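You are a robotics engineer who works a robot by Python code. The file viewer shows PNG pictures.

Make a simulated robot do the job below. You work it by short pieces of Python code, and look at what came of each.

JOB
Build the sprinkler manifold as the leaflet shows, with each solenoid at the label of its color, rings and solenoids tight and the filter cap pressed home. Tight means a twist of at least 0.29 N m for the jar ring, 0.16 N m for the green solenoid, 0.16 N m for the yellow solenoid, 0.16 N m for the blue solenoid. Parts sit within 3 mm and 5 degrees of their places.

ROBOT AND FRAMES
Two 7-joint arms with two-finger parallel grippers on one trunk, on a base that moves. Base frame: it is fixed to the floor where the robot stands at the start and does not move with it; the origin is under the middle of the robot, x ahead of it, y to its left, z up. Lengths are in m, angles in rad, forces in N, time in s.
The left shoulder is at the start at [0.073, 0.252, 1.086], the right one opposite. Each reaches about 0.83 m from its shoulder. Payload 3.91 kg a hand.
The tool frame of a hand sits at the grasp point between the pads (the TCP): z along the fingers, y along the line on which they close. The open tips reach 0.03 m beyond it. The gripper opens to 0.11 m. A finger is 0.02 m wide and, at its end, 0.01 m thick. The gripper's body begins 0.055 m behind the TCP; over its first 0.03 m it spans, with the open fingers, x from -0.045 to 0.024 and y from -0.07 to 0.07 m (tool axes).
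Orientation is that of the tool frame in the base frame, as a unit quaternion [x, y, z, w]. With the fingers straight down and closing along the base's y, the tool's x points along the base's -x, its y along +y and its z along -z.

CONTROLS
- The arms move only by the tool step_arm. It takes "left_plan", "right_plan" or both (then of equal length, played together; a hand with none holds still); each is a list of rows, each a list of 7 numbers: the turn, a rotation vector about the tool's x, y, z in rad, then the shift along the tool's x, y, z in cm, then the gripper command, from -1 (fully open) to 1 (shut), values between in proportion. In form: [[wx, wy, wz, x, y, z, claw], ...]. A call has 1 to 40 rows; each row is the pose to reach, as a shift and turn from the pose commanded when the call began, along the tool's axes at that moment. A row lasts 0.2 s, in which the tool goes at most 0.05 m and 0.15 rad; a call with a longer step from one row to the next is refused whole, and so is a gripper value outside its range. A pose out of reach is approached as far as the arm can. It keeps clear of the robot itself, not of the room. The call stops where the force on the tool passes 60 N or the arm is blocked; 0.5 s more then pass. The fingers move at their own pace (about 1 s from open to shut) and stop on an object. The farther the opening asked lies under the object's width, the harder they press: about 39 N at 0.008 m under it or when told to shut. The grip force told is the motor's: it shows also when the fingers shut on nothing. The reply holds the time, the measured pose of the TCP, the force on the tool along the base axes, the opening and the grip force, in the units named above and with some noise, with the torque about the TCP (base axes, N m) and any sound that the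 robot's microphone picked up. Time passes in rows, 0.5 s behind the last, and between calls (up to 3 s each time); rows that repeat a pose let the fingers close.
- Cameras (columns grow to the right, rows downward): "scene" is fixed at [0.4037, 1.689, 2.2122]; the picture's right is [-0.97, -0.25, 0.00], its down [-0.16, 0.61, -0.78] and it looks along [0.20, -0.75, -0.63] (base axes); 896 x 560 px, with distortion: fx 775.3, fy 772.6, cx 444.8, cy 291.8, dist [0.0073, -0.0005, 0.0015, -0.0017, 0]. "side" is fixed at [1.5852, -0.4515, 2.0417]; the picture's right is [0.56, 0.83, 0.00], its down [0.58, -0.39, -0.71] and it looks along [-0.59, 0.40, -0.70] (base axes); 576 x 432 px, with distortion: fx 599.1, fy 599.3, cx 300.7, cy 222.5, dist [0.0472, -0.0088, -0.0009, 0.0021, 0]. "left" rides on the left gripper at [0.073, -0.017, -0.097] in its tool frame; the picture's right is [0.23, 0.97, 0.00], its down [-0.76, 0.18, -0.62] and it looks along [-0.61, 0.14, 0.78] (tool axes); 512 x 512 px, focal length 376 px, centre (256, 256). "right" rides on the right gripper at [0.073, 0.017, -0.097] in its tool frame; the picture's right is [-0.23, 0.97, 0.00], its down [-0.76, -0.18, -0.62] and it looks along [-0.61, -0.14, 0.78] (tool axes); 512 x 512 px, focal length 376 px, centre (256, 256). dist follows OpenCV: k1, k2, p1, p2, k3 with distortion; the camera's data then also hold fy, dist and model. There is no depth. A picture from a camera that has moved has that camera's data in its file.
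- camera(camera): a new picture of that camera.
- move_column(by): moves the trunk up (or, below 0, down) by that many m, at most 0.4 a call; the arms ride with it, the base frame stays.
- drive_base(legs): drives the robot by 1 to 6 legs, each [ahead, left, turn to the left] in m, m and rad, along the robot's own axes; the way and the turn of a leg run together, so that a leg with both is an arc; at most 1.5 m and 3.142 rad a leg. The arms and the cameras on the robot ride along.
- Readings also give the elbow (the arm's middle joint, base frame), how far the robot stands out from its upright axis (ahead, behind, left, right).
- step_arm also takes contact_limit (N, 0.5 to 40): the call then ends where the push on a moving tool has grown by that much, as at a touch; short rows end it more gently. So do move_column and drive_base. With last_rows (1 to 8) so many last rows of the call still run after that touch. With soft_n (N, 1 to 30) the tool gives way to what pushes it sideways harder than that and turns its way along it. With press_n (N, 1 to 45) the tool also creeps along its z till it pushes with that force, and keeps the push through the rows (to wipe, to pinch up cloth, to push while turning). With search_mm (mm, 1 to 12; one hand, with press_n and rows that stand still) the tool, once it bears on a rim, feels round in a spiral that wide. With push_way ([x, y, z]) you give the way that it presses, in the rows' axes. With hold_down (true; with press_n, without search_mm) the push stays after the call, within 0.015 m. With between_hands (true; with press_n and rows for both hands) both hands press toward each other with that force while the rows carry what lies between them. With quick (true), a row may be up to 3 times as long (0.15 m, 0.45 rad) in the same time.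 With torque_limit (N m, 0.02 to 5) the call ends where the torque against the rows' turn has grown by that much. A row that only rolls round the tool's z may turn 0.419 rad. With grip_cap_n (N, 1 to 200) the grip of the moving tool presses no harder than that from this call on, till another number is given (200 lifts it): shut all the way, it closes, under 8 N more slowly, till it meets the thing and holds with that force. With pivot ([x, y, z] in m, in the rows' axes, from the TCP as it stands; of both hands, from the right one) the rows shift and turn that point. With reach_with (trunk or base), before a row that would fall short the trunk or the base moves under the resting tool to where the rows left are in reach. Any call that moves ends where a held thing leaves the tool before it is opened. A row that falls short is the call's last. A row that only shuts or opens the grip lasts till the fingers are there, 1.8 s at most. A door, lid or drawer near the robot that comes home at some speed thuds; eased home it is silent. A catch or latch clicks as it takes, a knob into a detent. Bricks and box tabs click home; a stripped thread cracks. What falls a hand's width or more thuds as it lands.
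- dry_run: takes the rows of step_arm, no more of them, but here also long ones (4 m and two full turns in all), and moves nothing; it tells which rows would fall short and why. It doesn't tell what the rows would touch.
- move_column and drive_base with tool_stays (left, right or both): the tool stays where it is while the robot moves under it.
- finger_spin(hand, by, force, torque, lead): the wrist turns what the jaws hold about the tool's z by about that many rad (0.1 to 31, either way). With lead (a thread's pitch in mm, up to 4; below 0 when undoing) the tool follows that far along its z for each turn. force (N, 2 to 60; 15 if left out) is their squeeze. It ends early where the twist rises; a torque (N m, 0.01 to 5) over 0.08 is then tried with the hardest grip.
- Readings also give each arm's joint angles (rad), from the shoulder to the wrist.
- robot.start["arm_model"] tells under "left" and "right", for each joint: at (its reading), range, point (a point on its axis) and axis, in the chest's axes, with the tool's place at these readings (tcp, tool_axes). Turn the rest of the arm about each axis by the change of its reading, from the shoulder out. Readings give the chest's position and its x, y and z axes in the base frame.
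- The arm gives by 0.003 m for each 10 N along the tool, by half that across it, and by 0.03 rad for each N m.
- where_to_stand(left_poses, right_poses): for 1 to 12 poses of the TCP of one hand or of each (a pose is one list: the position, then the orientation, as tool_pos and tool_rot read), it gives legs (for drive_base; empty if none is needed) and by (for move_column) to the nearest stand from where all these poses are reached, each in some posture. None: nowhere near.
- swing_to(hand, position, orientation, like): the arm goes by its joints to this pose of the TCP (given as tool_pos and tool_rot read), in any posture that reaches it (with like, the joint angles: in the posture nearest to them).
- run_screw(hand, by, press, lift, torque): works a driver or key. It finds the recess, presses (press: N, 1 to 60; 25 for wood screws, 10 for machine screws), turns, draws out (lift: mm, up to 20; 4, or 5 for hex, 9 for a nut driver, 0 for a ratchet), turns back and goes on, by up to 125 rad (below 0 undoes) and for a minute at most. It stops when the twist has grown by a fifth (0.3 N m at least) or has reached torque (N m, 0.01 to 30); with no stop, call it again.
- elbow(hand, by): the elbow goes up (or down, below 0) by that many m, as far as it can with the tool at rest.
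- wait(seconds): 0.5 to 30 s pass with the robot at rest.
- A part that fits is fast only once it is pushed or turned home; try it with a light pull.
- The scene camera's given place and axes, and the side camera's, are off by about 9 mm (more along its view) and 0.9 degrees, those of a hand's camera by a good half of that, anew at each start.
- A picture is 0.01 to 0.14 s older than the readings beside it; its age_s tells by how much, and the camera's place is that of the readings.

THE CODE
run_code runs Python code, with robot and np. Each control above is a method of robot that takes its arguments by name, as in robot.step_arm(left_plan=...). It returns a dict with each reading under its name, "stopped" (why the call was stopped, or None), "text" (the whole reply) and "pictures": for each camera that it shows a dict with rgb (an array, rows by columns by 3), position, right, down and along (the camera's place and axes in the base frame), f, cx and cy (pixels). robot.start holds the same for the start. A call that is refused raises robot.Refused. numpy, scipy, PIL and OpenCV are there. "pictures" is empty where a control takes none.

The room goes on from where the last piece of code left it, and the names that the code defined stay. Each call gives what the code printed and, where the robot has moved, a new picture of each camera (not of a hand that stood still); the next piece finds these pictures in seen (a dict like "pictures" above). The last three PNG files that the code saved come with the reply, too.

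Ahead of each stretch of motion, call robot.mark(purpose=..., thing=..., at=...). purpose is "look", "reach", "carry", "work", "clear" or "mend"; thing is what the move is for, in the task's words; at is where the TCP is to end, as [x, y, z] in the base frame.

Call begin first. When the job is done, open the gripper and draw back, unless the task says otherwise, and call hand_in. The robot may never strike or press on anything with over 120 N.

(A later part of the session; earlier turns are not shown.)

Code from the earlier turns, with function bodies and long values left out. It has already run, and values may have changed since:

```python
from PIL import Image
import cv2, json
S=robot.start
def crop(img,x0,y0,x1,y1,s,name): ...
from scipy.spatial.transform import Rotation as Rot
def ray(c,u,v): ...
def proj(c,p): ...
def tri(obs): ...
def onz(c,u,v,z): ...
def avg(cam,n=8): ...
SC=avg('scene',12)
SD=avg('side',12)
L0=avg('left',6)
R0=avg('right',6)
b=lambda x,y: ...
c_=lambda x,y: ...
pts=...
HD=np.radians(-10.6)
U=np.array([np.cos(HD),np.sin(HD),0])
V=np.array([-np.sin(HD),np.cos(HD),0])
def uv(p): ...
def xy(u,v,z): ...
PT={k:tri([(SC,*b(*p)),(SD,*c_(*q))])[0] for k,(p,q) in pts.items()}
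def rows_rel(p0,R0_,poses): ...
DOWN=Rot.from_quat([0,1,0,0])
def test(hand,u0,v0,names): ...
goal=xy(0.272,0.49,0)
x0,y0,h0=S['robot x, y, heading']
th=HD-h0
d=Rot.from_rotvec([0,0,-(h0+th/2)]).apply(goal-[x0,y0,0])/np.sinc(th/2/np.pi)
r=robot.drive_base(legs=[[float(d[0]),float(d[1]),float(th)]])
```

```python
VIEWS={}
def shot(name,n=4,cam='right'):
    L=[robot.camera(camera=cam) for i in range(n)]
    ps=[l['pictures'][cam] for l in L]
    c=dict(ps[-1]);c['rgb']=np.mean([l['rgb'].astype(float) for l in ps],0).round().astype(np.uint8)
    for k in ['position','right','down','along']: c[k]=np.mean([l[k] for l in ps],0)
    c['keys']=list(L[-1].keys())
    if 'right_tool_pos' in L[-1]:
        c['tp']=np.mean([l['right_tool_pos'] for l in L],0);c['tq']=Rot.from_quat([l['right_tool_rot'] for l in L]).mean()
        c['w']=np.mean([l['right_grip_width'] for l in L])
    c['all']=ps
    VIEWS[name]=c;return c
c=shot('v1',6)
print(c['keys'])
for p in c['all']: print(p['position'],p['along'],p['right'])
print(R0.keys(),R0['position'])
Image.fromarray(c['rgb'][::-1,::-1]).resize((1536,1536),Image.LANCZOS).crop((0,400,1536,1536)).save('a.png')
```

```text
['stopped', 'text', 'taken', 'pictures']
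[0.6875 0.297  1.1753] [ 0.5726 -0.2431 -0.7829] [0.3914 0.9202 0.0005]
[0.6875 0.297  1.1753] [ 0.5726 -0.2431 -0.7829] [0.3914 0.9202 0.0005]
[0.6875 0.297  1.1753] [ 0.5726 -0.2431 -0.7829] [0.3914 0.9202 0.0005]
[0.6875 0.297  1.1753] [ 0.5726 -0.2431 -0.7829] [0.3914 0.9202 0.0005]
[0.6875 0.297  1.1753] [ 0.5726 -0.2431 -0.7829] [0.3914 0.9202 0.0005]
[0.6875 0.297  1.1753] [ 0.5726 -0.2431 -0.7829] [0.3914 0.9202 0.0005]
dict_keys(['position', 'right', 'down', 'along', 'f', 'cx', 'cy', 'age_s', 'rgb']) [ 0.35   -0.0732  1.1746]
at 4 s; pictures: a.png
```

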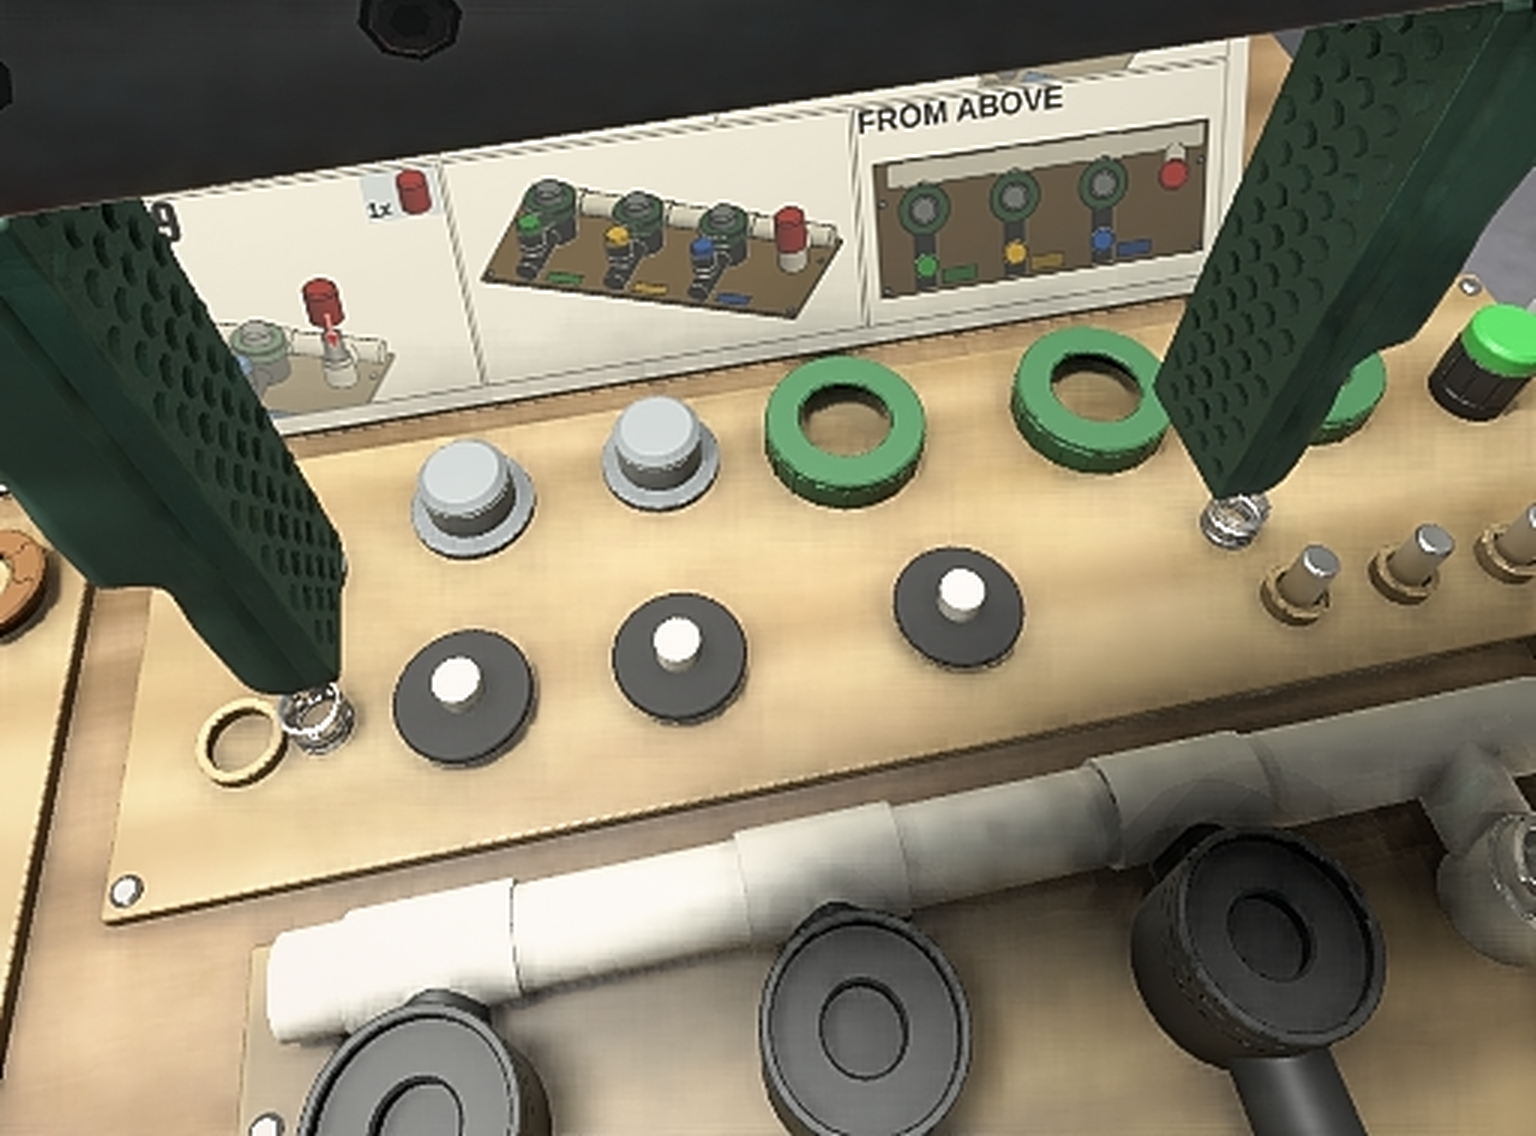

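```python
# nominal mount from readings
Rt=Rot.from_quat(r['right_tool_rot']);c=VIEWS['v1']
Rc=np.stack([c['right'],c['down'],c['along']],1)
print(Rt.inv().apply(c['position']-r['right_tool_pos']),Rt.inv().as_matrix()@Rc)
t0=np.array([0.073,0.017,-0.097])
def zoom(c,u,v,h,s,gam=1.0,marks=None,grid=True):
    u0=int(round(u))-h;v0=int(round(v))-h
    img=c['rgb'] if isinstance(c,dict) else c
    M=np.float32([[s,0,-(u0-0.5)*s-0.5],[0,s,-(v0-0.5)*s-0.5]])
    im=cv2.warpAffine((255*(img/255.)**gam).astype(np.uint8),M,(2*h*s,2*h*s),flags=cv2.INTER_CUBIC)
    f=lambda p:(np.array(p)-[u0-0.5,v0-0.5])*s-0.5
    if grid:
        for k in range((u0//10+1)*10,u0+2*h,10):
            x=int(f([k,0])[0]);cv2.line(im,(x,0),(x,8),(255,0,255),1);cv2.putText(im,str(k),(x-12,20),0,0.4,(255,0,255),1)
        for k in range((v0//10+1)*10,v0+2*h,10):
            y=int(f([0,k])[1]);cv2.line(im,(0,y),(8,y),(255,0,255),1);cv2.putText(im,str(k),(10,y+4),0,0.4,(255,0,255),1)
    if marks is not None:
        for m in marks:
            for p in np.atleast_2d(m):
                q=f(p);cv2.circle(im,(int(round(q[0]*16)),int(round(q[1]*16))),20,(255,0,0),-1,cv2.LINE_AA,4)
    return im
def save(ims,name,cols=None):
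    cols=cols or len(ims)
    H=max(i.shape[0] for i in ims);W=max(i.shape[1] for i in ims)
    rows=(len(ims)+cols-1)//cols
    out=np.zeros((H*rows,W*cols,3),np.uint8)
    for k,i in enumerate(ims): out[k//cols*H:k//cols*H+i.shape[0],k%cols*W:k%cols*W+i.shape[1]]=i
    Image.fromarray(out).save(name)
tips=np.array([[x,y*0.055,0.03] for y in(-1,1) for x in(-0.01,0.01)])
pp=proj(c,Rt.apply(tips)+r['right_tool_pos']);print(pp)
save([zoom(R0,105,240,45,8,0.6,[pp]),zoom(R0,420,175,45,8,0.6,[pp]),zoom(c,105,240,45,8,0.6,[pp]),zoom(c,420,175,45,8,0.6,[pp])],'a.png',2)
Image.fromarray((255*(R0['rgb']/255.)**0.55).astype(np.uint8)).resize((1536,1536),Image.LANCZOS).crop((0,300,1536,1300)).save('b.png')
```

```text
[ 0.0729  0.0174 -0.0982] [[-0.2279 -0.7613 -0.6072]
 [ 0.9737 -0.1801 -0.1397]
 [-0.003  -0.623   0.7821]]
[[134.4003 247.24  ]
 [112.9277 207.9969]
 [398.5581 195.074 ]
 [398.6945 146.5483]]
at 4 s; pictures: a.png, b.png
```

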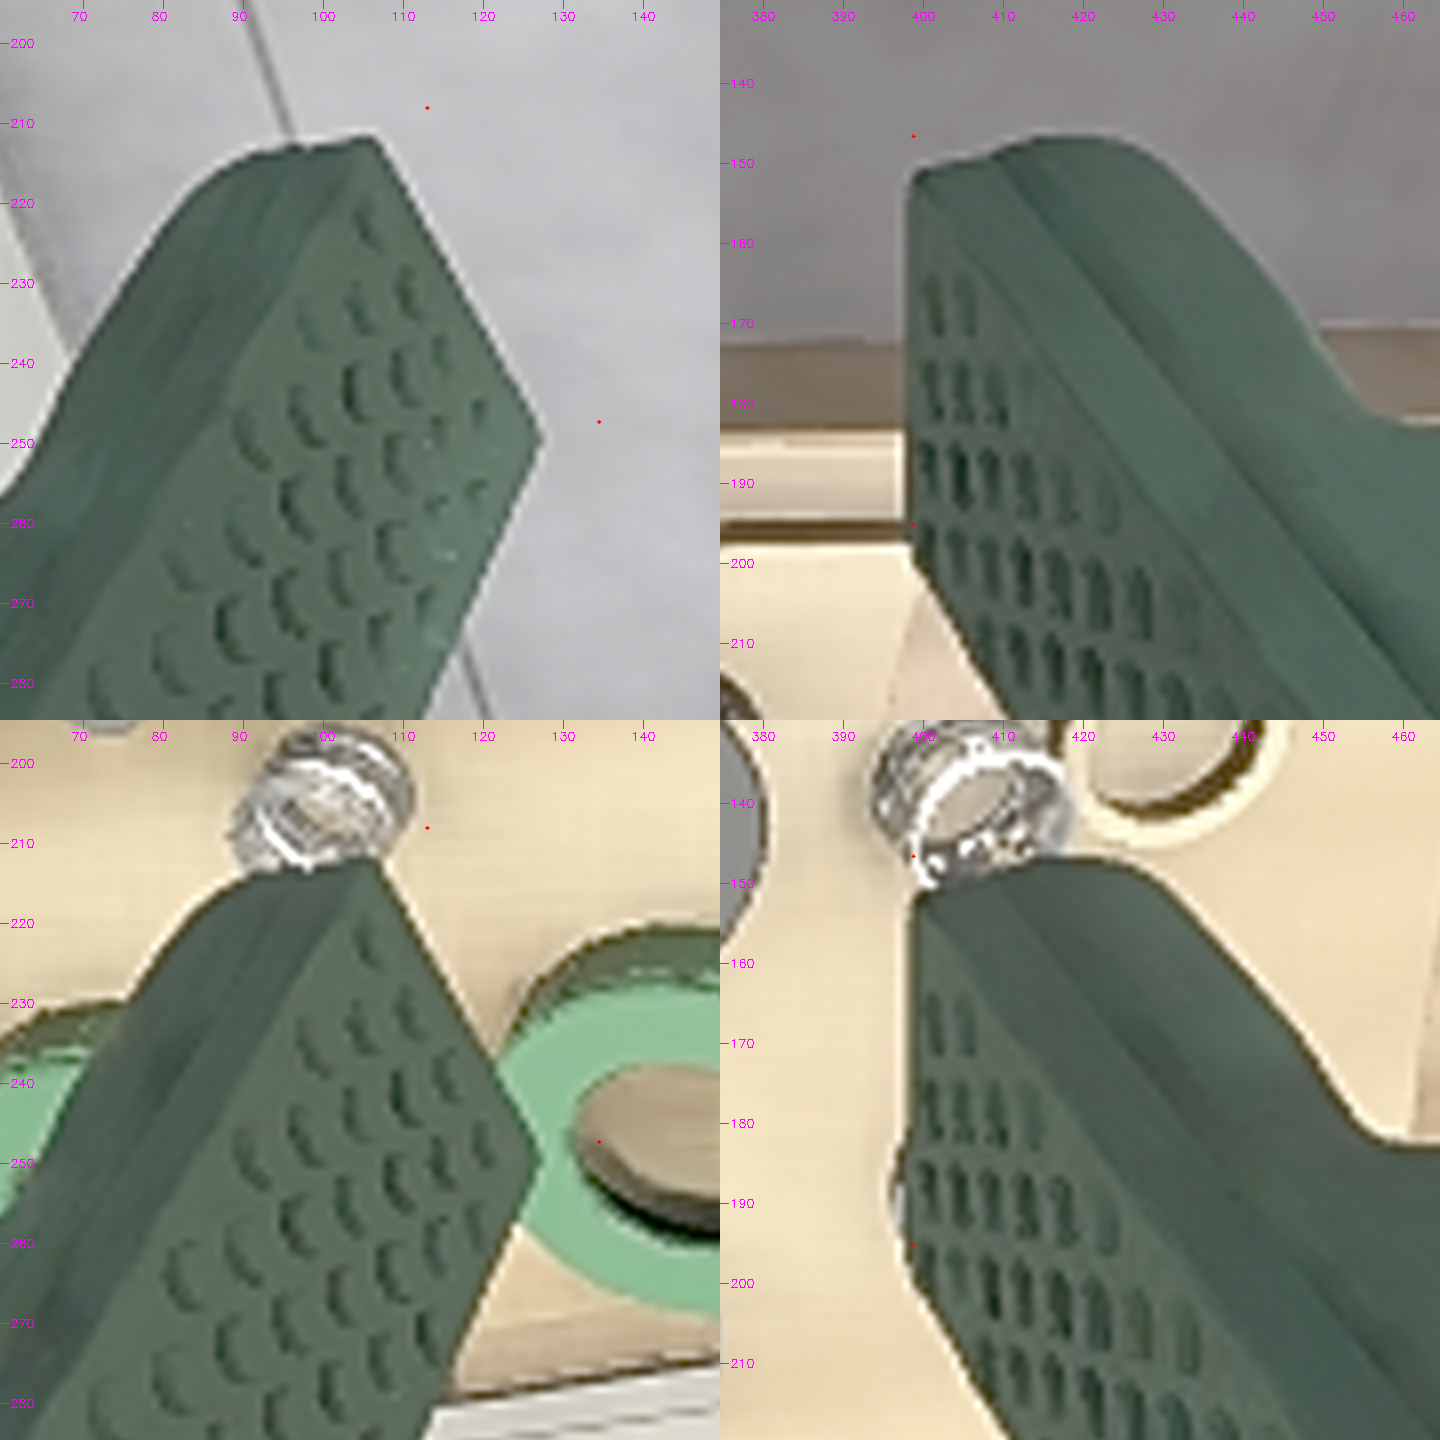

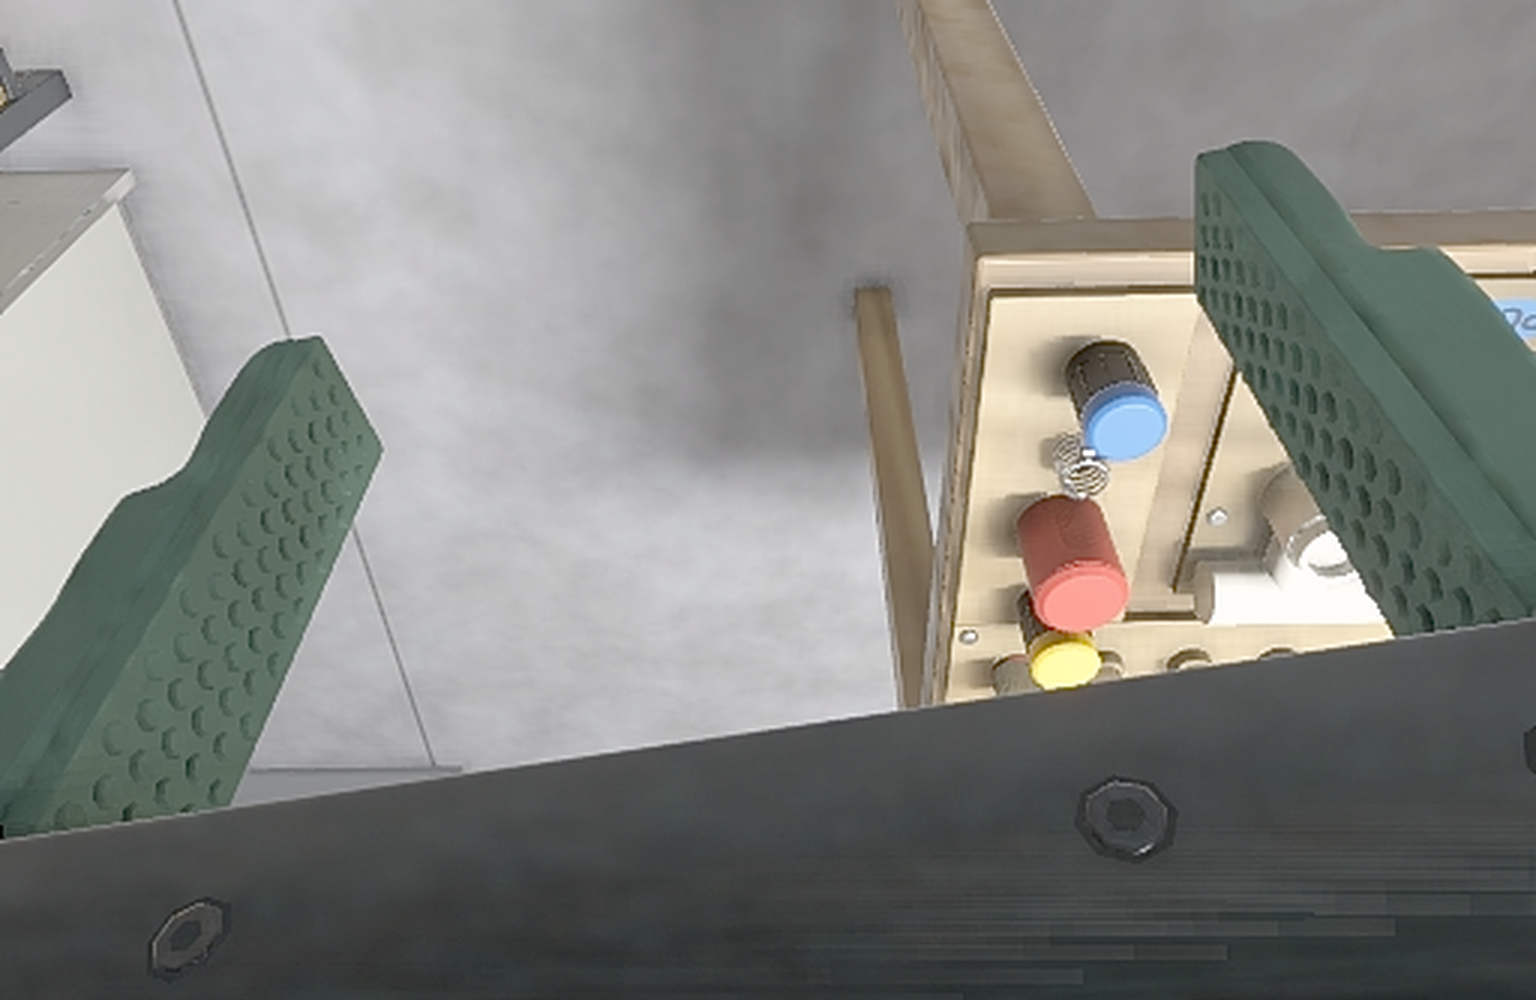

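```python
from scipy.optimize import least_squares
from scipy.ndimage import map_coordinates, gaussian_filter
al=np.array([-0.6066,-0.1417,0.7823]);al/=np.linalg.norm(al)
ri=np.array([al[1],-al[0],0]);ri/=np.linalg.norm(ri);dn=np.cross(al,ri)
Rm0=np.stack([ri,dn,al],1);print(Rm0)
def toolpose(c):
    Rc=np.stack([c['right'],c['down'],c['along']],1)
    R=Rot.from_matrix(Rc@Rm0.T);return c['position']-R.apply(t0),R
MNT=np.zeros(6)
def camT(m=None):
    m=MNT if m is None else m
    R=Rm0@Rot.from_rotvec(m[3:]).as_matrix()
    return dict(position=t0+m[:3],right=R[:,0],down=R[:,1],along=R[:,2],f=375.9,cx=255.5,cy=255.5)
def camW(c,m=None):
    p,R=toolpose(c);t=camT(m)
    return dict(position=p+R.apply(t['position']),right=R.apply(t['right']),down=R.apply(t['down']),along=R.apply(t['along']),f=375.9,cx=255.5,cy=255.5,rgb=c['rgb'])
TIPOBS=[(0.110,np.array([[127.6,249.5],[106.5,211.2],[397.8,199.3],[398.2,150.8]]))]
def tipres(m,hw=0.01):
    out=[]
    for w,o in TIPOBS:
        T=np.array([[x*hw,y*w/2,0.03] for y in(-1,1) for x in(-1,1)])
        e=(proj(camT(m),T)-o).ravel();out.append(np.nan_to_num(e))
    return np.concatenate(out)
s=least_squares(lambda m:np.r_[tipres(m[:6],m[6])/0.4,m[:3]/0.004,m[3:6]/0.006],np.r_[np.zeros(6),0.01]);print(s.x,s.fun)
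MNT=s.x[:6]
T=camT()
for u,v in [(409,149),(420,146.5),(430,149),(441,160),(455,181),(476,182),(490,195),(505,212)]:
    o,d=ray(T,u,v);p=o+d*(0.01-o[0])/d[0];print('finger: thick %.1f at %.1f above tip'%((p[1]-0.055)*1e3,(0.03-p[2])*1e3))
print(toolpose(c)[0],r['right_tool_pos'],toolpose(R0)[0],S['right_tool_pos'])
C1=camW(c);C0=camW(R0)
a3=lambda x,y:(511-((x+0.5)/3-0.5),511-((y+400+0.5)/3-0.5))
for k,p in {'d1':(962,589),'d2':(677,639),'d3':(456,678),'b1':(658,427),'b2':(463,472),'ring3':(845,418),'ring2':(1092,386),'v_pots':(1270,938),'v_beds':(863,1030),'screw3':(126,891),'screw5':(1469,286),'brass':(243,741),'p3':(1320,561),'p2':(1432,539)}.items():
    q,e=tri([(C1,*a3(*p)),(SC,*b(*pts[k][0])),(SD,*c_(*pts[k][1]))]);print(k,uv(q),e,uv(PT[k]))
```

```text
[[-0.2275 -0.7618 -0.6066]
 [ 0.9738 -0.1779 -0.1417]
 [ 0.     -0.6229  0.7823]]
[-0.0009  0.002   0.0025  0.0001  0.0006 -0.0059  0.0097] [ 0.5482  0.6571 -0.4473 -0.4543 -0.0142 -0.7785 -0.0222  0.5666 -0.2304
  0.4887  0.6136  0.0238  0.1059 -0.9888]
finger: thick 3.4 at 0.7 above tip
finger: thick 7.1 at 0.5 above tip
finger: thick 9.3 at 3.8 above tip
finger: thick 9.5 at 12.6 above tip
finger: thick 8.4 at 26.3 above tip
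finger: thick 13.0 at 28.9 above tip
finger: thick 13.3 at 36.3 above tip
finger: thick 13.0 at 44.7 above tip
[0.7564 0.2678 1.0782] [0.7561, 0.2672, 1.077] [ 0.4229 -0.0902  1.0776] [0.423, -0.0897, 1.0777]
d1 [0.7893 0.3183 0.8507] [0.0163, 0.0155, 0.0027] [0.8005 0.3138 0.8599]
d2 [0.7905 0.4101 0.8509] [0.0158, 0.0149, 0.0037] [0.8015 0.4044 0.8585]
d3 [0.7912 0.4776 0.8512] [0.0153, 0.0144, 0.0044] [0.8019 0.4714 0.8576]
b1 [0.8707 0.4045 0.8511] [0.0143, 0.0144, 0.0017] [0.8797 0.3999 0.8602]
b2 [0.8646 0.472  0.8524] [0.0146, 0.0145, 0.0033] [0.8741 0.466  0.8603]
ring3 [0.8655 0.3371 0.8463] [0.0156, 0.0154, 0.0009] [0.8753 0.3331 0.8569]
ring2 [0.8614 0.243  0.8466] [0.0163, 0.0162, 0.0005] [0.8715 0.2401 0.8584]
v_pots [0.6744 0.2789 0.8721] [0.0188, 0.0162, 0.0069] [0.6882 0.2722 0.8785]
v_beds [0.6751 0.3828 0.8734] [0.0176, 0.0146, 0.0076] [0.6882 0.3755 0.8774]
screw3 [0.755 0.575 0.833] [0.0153, 0.0133, 0.006] [0.7661 0.5687 0.8367]
screw5 [0.8893 0.0627 0.8318] [0.017, 0.0164, 0.0024] [0.8998 0.0635 0.8446]
brass [0.7919 0.5448 0.8366] [0.0158, 0.0143, 0.0051] [0.8031 0.5383 0.8422]
p3 [0.7728 0.2052 0.8566] [0.0169, 0.0157, 0.0032] [0.7845 0.2024 0.8666]
p2 [0.7722 0.1657 0.8572] [0.0167, 0.0158, 0.0024] [0.7837 0.1634 0.8674]
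at 4 s; pictures: none, as the robot has not moved
```

```python
l4=lambda x,y:((x+0.5)/4-0.5,140+(y+0.5)/4-0.5)
r5=lambda x,y:(300+(x+0.5)/5-0.5,170+(y+0.5)/5-0.5)
OBS=[]
for k,(p,q) in pts.items(): OBS+=[('SC',k,b(*p)),('SD',k,c_(*q))]
for k,p in {'d1':(962,589),'d2':(677,639),'d3':(456,678),'b1':(658,427),'b2':(463,472),'ring3':(845,418),'ring2':(1092,386),'screw3':(126,891),'screw5':(1469,286),'brass':(243,741),'p3':(1320,561),'p2':(1432,539),'green':(1512,333),'v_beds':(863,1030),'v_pots':(1275,932)}.items(): OBS.append(('C1',k,a3(*p)))
for k,p in {'d1':(261,688),'d2':(539,768),'d3':(727,820),'b1':(478,893),'b2':(657,928),'b3':(833,943),'ring3':(300,822),'screw3':(1018,790),'screw2':(1114,421),'screw4':(884,984),'brass':(906,832),'s_beds':(572,377),'s_lawn':(937,500),'v_beds':(512,553),'v_lawn':(855,660)}.items(): OBS.append(('L0',k,l4(*p)))
for k,p in {'blue':(379,363),'red':(303,655),'yellow':(277,759)}.items(): OBS.append(('C0',k,r5(*p)))
names=list(pts)
def pert(c,m):
    R=Rot.from_rotvec(m[3:]);d=dict(c);d['position']=c['position']+m[:3]
    for k in('right','down','along'): d[k]=R.apply(c[k])
    return d
def cams(x): return {'SC':pert(SC,x[:6]),'SD':pert(SD,x[6:12]),'L0':pert(L0,x[12:18]),'C1':camW(VIEWS['v1'],x[18:24]),'C0':camW(R0,x[18:24])}
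def res(x):
    C=cams(x);X=x[24:].reshape(-1,3)
    o=[(proj(C[cn],X[names.index(k)])-p)/0.6 for cn,k,p in OBS]
    pr=np.r_[[0.006]*3,[0.01]*3]
    o+=[x[:6]/pr,x[6:12]/pr,x[12:18]/pr/0.55,x[18:24]/pr/0.55,tipres(x[18:24],0.0097)/0.4]
    # level bench
    z=lambda k:X[names.index(k),2]
    for g in (['screw3','screw4','screw5'],['d1','d2','d3'],['v_pots','v_beds','v_lawn'],['blue','green','yellow'],['screw1','screw2'],['ring1','ring2','ring3']):
        o.append(np.diff([z(k) for k in g])/0.0007)
    return np.concatenate(o)
s=least_squares(res,np.r_[np.zeros(18),MNT,np.array([PT[k] for k in names]).ravel()],loss='soft_l1')
print(s.x[:24].reshape(4,6),s.cost)
CAL=s.x[:24];MNT=s.x[18:24]
for k,p in zip(names,s.x[24:].reshape(-1,3)): PT[k]=p;print(k,uv(p))
CC=cams(s.x)
for k,p,q in [('spA',(341,718),(990,298)),('spB',(635,293),(467,495))]:
    PT[k]=tri([(CC['SC'],*b(*p)),(CC['SD'],*c_(*q))])[0];print(k,uv(PT[k]))
PT['spC'],e=tri([(CC['SC'],*b(1033,240)),(CC['C0'],*r5(308,447))]);print(uv(PT['spC']),e)
```

```text
[[-0.0043  0.0133  0.0024  0.0071  0.0034 -0.0114]
 [ 0.0051 -0.0052  0.0042  0.0022  0.0113 -0.0054]
 [-0.002  -0.001  -0.0106 -0.0031  0.0005 -0.001 ]
 [-0.0006  0.0012  0.0024 -0.0006  0.0055 -0.0047]] 21.2275570520737
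blue [0.5934 0.109  0.8608]
red [0.6702 0.1022 0.8684]
yellow [0.7143 0.1032 0.8612]
green [0.8232 0.1024 0.8612]
screen [0.7581 0.0929 0.8647]
ring1 [0.8407 0.1662 0.8422]
ring2 [0.8453 0.2497 0.8423]
ring3 [0.85   0.3429 0.8422]
v_pots [0.6588 0.2837 0.8668]
v_beds [0.6598 0.3888 0.867 ]
v_lawn [0.662 0.493 0.867]
s_pots [0.5947 0.2847 0.8614]
s_beds [0.596  0.3892 0.8621]
s_lawn [0.5971 0.4939 0.8615]
d1 [0.7741 0.3239 0.8468]
d2 [0.7763 0.416  0.8469]
d3 [0.7777 0.4837 0.8468]
b1 [0.8562 0.4101 0.848 ]
b2 [0.8509 0.4779 0.8484]
b3 [0.8334 0.5434 0.8476]
filt [0.6568 0.2    0.8628]
screw1 [0.5704 0.1683 0.8244]
screw2 [0.5757 0.5413 0.8245]
screw3 [0.7422 0.5824 0.8271]
screw4 [0.8805 0.5805 0.827 ]
screw5 [0.8723 0.0688 0.8268]
brass [0.7786 0.5516 0.8307]
p1 [0.7558 0.1317 0.8534]
p2 [0.7564 0.1719 0.8528]
p3 [0.757  0.2111 0.8523]
spA [0.7802 0.5284 0.8446]
spB [0.7874 0.2197 0.8439]
[0.6318 0.1034 0.8422] [0.0012, 0.0012]
at 4 s; pictures: none, as the robot has not moved
```

```python
RT=Rot.from_rotvec([0,0,-0.173])*DOWN
TIP=0.03
ST={'w':0.11,'c':VIEWS['v1']}
LOG=[]
def G(w): return float(np.clip(1-w/0.055,-1,1))
def here():
    c=robot.camera(camera='right')['pictures']['right'];return toolpose(c)
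def rounded(P,rad=0.03,n=14):
    P=[np.array(p,float) for p in P];out=[P[0]]
    for i in range(1,len(P)-1):
        a,b_,c=P[i-1],P[i],P[i+1]
        la=np.linalg.norm(b_-a);lc=np.linalg.norm(c-b_)
        ra=min(rad,la*(0.7 if i==1 else 0.5));rc=min(rad,lc*(0.7 if i==len(P)-2 else 0.5))
        A=b_+(a-b_)/la*ra;C=b_+(c-b_)/lc*rc
        for t in np.linspace(0,1,n): out.append((1-t)**2*A+2*t*(1-t)*b_+t*t*C)
    out.append(P[-1]);return np.array(out)
def plan(way,R1=None,w=None,vmax=0.04,rad=0.04,wspan=(0.15,0.8),start=None,nmin=3,hold=0):
    p0,R0_=start or here();R1=RT if R1 is None else R1
    P=rounded([p0]+list(way),rad);s=np.r_[0,np.cumsum(np.linalg.norm(np.diff(P,axis=0),axis=1))]
    rv=(R0_.inv()*R1).as_rotvec()
    n=int(max(nmin,np.ceil(s[-1]*1.57/vmax),np.ceil(np.linalg.norm(rv)*1.57/0.14)))
    w0=ST['w'];w=w0 if w is None else w;rows=[]
    for i in range(1,n+1):
        f=0.5-0.5*np.cos(np.pi*i/n);p=np.array([np.interp(f*s[-1],s,P[:,k]) for k in range(3)])
        g=np.clip((i/n-wspan[0])/(wspan[1]-wspan[0]),0,1)
        rows.append([float(x) for x in np.r_[rv*f,R0_.inv().apply(p-p0)*100,G(w0+(w-w0)*g)]])
    return rows+[rows[-1]]*hold,w
def rep(r):
    p,R=toolpose(r['pictures']['right']) if 'right' in r['pictures'] else here()
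    e=(R*RT.inv()).as_rotvec()
    print('t',r['t'],'stop',r['stopped'],'| tcp uv',uv(p),'rot err',e,'w',r['right_grip_width'],'gf',r['right_gripper_force'],'F',r['right_ft_force'],'T',r['right_torque'])
    ex=[l for l in r['text'].split('\n') if not l.startswith(('t:','left_','right_','trunk travel','robot x','stands out','chest'))]
    print('   q',r['right_joint angles'],ex)
    LOG.append(r['text']);return p,R
def go(way,R1=None,w=None,kw={},**k):
    rows,w=plan(way,R1,w,**k)
    d=robot.dry_run(right_plan=rows)
    if 'every row' not in d['text']: raise RuntimeError(d['text'])
    r=robot.step_arm(right_plan=rows,**kw);ST['w']=w;rep(r);return r
def mark(p,t,at): robot.mark(purpose=p,thing=t,at=[round(float(x),4) for x in at])
def show(c,name='a.png',marks=None,gam=0.8):
    im=cv2.resize((255*(c['rgb']/255.)**gam).astype(np.uint8),None,fx=3,fy=3,interpolation=cv2.INTER_CUBIC)
    for m in (marks or []):
        for p in np.atleast_2d(m):
            if np.all(np.abs(p)<2000): cv2.circle(im,(int((p[0]*3+1)*16),int((p[1]*3+1)*16)),18,(255,0,0),-1,cv2.LINE_AA,4)
    Image.fromarray(im[:1200]).save(name)
Z=lambda z:np.array([0,0,z])
tg=PT['d3']+Z(0.04+TIP)
mark('reach','diaphragm',PT['d3']+Z(TIP-0.009))
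r=go([tg+Z(0.06),tg],w=0.034,rad=0.08)
c=shot('v2');show(c,marks=[proj(camW(c),np.array(list(PT.values())))])
```

```text
t 6.8 stop None | tcp uv [0.7777 0.4837 0.917 ] rot err [-0.0021 -0.0031 -0.0011] w 0.0345 gf 0.3 F [0.9, 0.1, 0.5] T [-0.03, 0.0, 0.02]
   q [2.155, 0.234, -1.557, 1.56, -1.531, 1.597, -1.813] ["right joints allow a turn about the tool's z of: [5.236, -1.047]"]
at 7 s; pictures: scene, right, side, a.png
```

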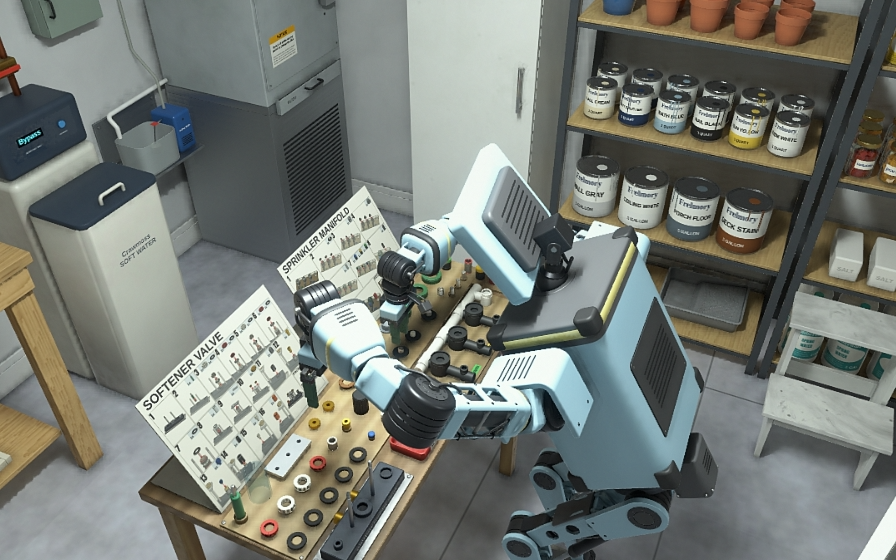

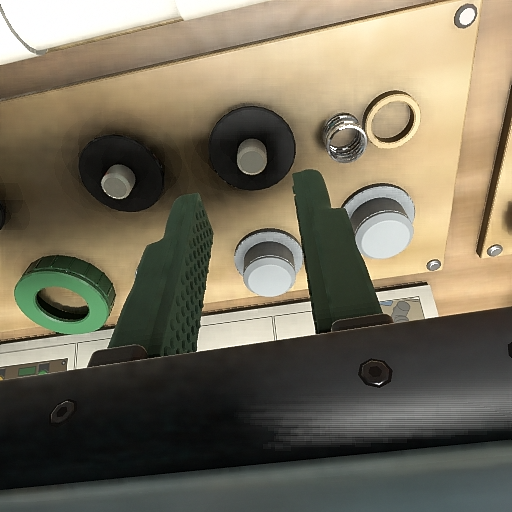

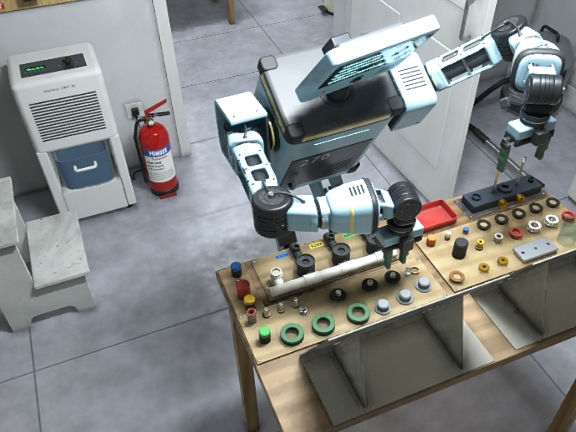

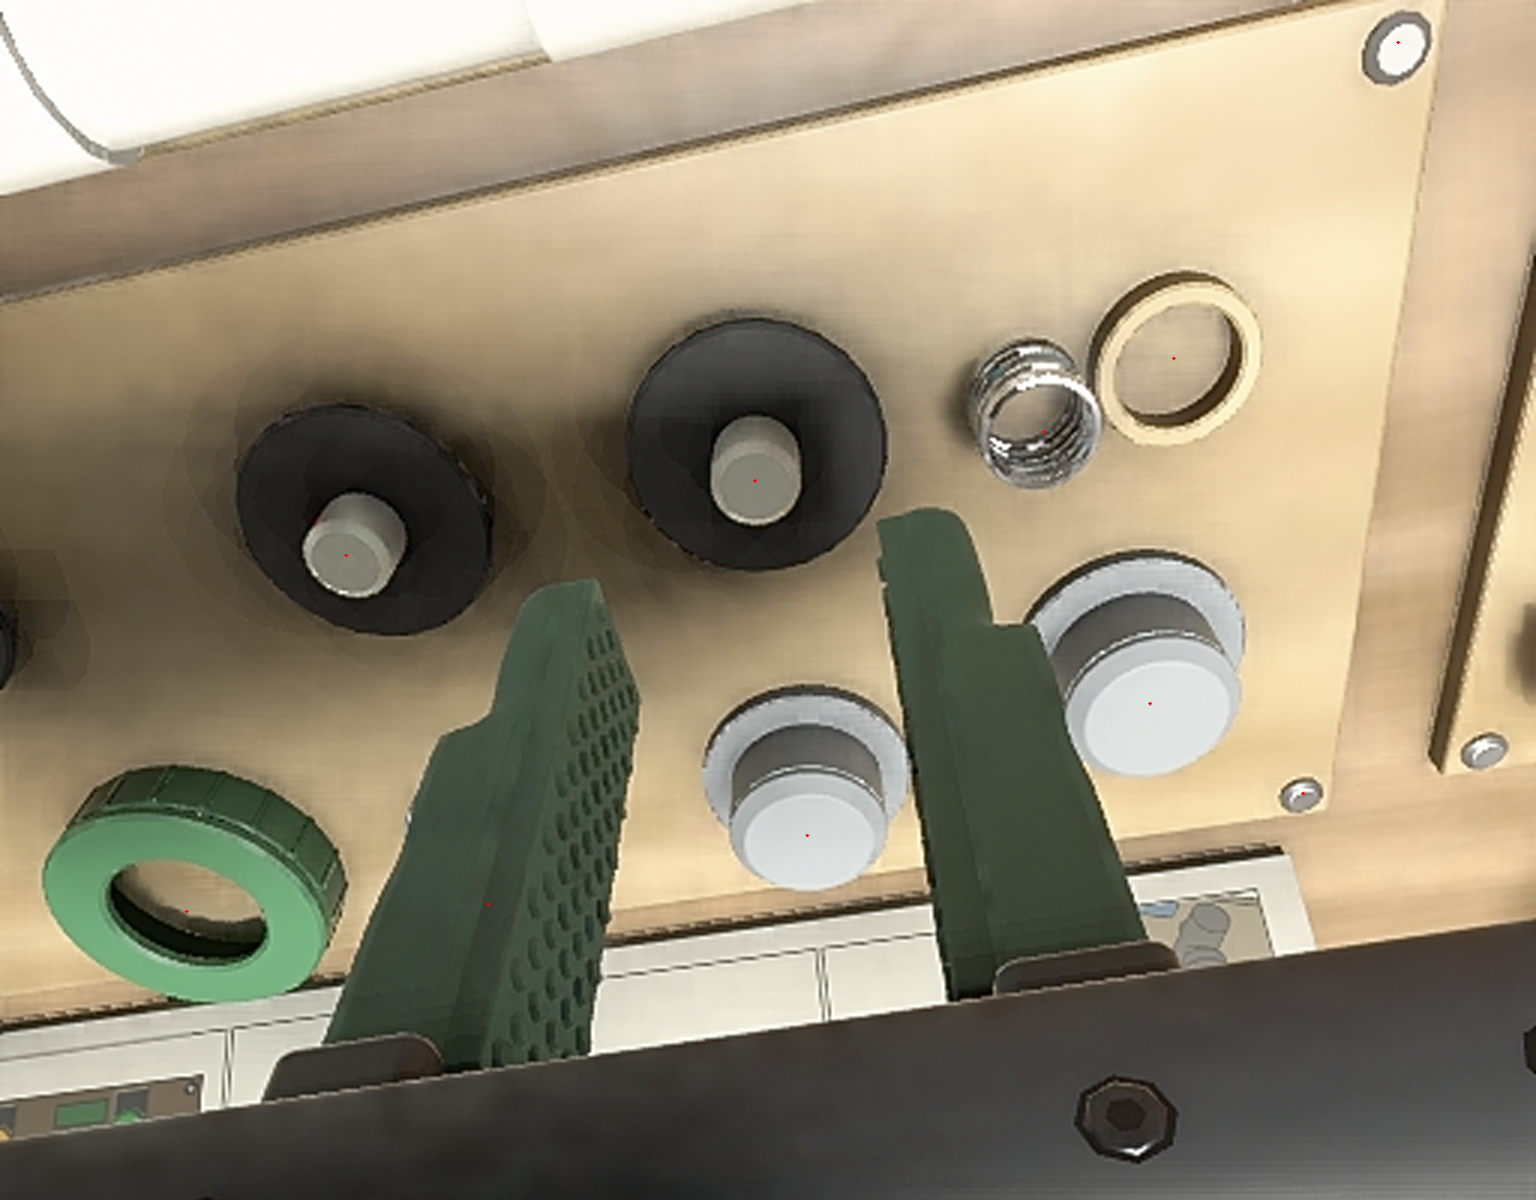

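```python
def outline(C,cx,cy,r,z0,z1,n=72):
    # silhouette of an upright cylinder: bottom circle on the near side, top circle on the far side
    a=np.linspace(0,2*np.pi,n,endpoint=False);e=np.stack([np.cos(a),np.sin(a)],1)
    P=np.array([cx,cy])+r*e
    near=((C['position'][:2]-P)*e).sum(1)>0
    z=np.where(near,z0,z1)
    p=proj(C,np.c_[P,z]);tn=proj(C,np.c_[P+1e-4*np.stack([-e[:,1],e[:,0]],1),z])-p
    nr=np.stack([tn[:,1],-tn[:,0]],1);nr/=np.linalg.norm(nr,axis=1)[:,None]
    o=proj(C,np.c_[P+1e-4*e,z])-p;nr*=np.sign((nr*o).sum(1))[:,None]
    return p,nr,near,np.c_[P,z]
def fingermask(w):
    m=np.zeros((512,512),np.uint8);T=camT()
    for s_ in(-1,1):
        for th,za,zb in[(0.0105,0.031,0.0),(0.0145,0.004,-0.06)]:
            q=np.array([[x,s_*(w/2+y),z] for x in(-0.0105,0.0105) for y in(-0.0007,th) for z in(za,zb)])
            cv2.fillConvexPoly(m,cv2.convexHull(proj(T,q).astype(np.int32)),1)
    cv2.fillConvexPoly(m,np.array([[0,368],[512,298],[512,512],[0,512]],np.int32),1)
    return cv2.dilate(m,np.ones((3,3)))>0
def edges(c,C,cx,cy,r,z0,z1,k=4,side=None,pol=0,thr=4,n=72,mask=None):
    if 'g' not in c: c['g']=gaussian_filter(255*(c['rgb']/255.)**0.7,(0.6,0.6,0))
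    if mask is None:
        if 'mask' not in c: c['mask']=fingermask(c.get('w',0.11))
        mask=c['mask']
    if (np.array([cx,cy,z1])-C['position'])@C['along']<0.03: return np.zeros((0,2))
    p,nr,near,_=outline(C,cx,cy,r,z0,z1,n);t=np.arange(-k,k+.01,0.25);out=[]
    for i in range(len(p)):
        if side=='near' and not near[i] or side=='far' and near[i]: continue
        q=p[i]+t[:,None]*nr[i]
        if q.min()<2 or q.max()>509 or mask[q[:,1].astype(int),q[:,0].astype(int)].any(): continue
        pr=np.stack([map_coordinates(c['g'][:,:,j],[q[:,1],q[:,0]],order=1) for j in range(3)],1)
        g=(pr[4:]-pr[:-4]);m=np.linalg.norm(g,axis=1)/1.73
        if pol: m=m*(np.sign(g.sum(1))==pol)
        j=int(np.argmax(m))
        if m[j]<thr or j==0 or j==len(m)-1: continue
        lo=max(0,j-3);hi=min(len(m),j+4);ww=np.clip(m[lo:hi]-0.6*m[j],0,None)
        out.append(p[i]+(ww@t[2:-2][lo:hi]/ww.sum())*nr[i])
    return np.array(out).reshape(-1,2)
def cylres(C,E,cx,cy,r,z0,z1):
    d=((E[:,0:1]-C['cx'])/C['f'])*C['right']+((E[:,1:2]-C['cy'])/C['f'])*C['down']+C['along']
    o=C['position']-[cx,cy,0]
    t=-(d[:,:2]@o[:2])/(d[:,:2]**2).sum(1);ta=(z0-o[2])/d[:,2];tb=(z1-o[2])/d[:,2]
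    t=np.clip(t,np.minimum(ta,tb),np.maximum(ta,tb))
    return (np.linalg.norm(o[:2]+t[:,None]*d[:,:2],axis=1)-r)*C['f']/t
# rough sizes from hand-picked outline points of this view
C2=camW(VIEWS['v2']);s3=lambda x,y:((x-1)/3,(y-1)/3)
for n_,z,pp in [('d3 stem',0.8468,[(711,482),(801,478),(756,525)]),('d3 disc',0.836,[(626,450),(888,440),(757,317),(760,572)]),('b2 top',0.847,[(729,835),(889,828),(808,891),(808,777)]),('b2 fl',0.83,[(702,775),(912,770),(808,694)]),('ring o',0.8422,[(43,880),(330,935),(150,815),(210,1003)]),('ring i',0.8422,[(107,890),(268,930),(165,856),(205,965)]),('nest o',0.8307,[(1095,385),(1263,345),(1190,280),(1165,446)]),('spring top',0.8446,[(982,432),(1102,425),(1040,372),(1042,490)])]:
    q=np.array([onz(C2,*s3(*p),z) for p in pp]);s=least_squares(lambda x:np.linalg.norm(q[:,:2]-x[:2],axis=1)-x[2],np.r_[q[:,:2].mean(0),0.01]);print(n_,uv(np.r_[s.x[:2],z]),s.x[2].round(4),s.fun)
c=VIEWS['v2']
save([zoom(c,252,148,50,8,0.5),zoom(c,360,130,50,8,0.8),zoom(c,205,215,50,8,0.6),zoom(c,310,200,50,8,0.6)],'a.png',2)
save([zoom(VIEWS['v1'],222,45,50,8,0.6),zoom(VIEWS['v1'],92,60,50,8,0.5)],'b.png',2)
```

```text
d3 stem [0.7783 0.4838 0.8468] 0.007 [0. 0. 0.]
d3 disc [0.7781 0.4839 0.836 ] 0.0215 [-0.0002 -0.0002  0.0002  0.0002]
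b2 top [0.8526 0.478  0.847 ] 0.0154 [ 0.0003  0.0003 -0.0003 -0.0003]
b2 fl [0.8523 0.4781 0.83  ] 0.0218 [0. 0. 0.]
ring o [0.8517 0.3428 0.8422] 0.0292 [ 0.0001  0.0001 -0.0002 -0.0001]
ring i [0.8507 0.3431 0.8422] 0.0166 [-0.0001 -0.0001  0.0001  0.0001]
nest o [0.7802 0.5523 0.8307] 0.0132 [-0.0001 -0.0001  0.0001  0.0001]
spring top [0.7804 0.5281 0.8446] 0.0093 [-0.0002 -0.0002  0.0002  0.0002]
at 7 s; pictures: a.png, b.png
```

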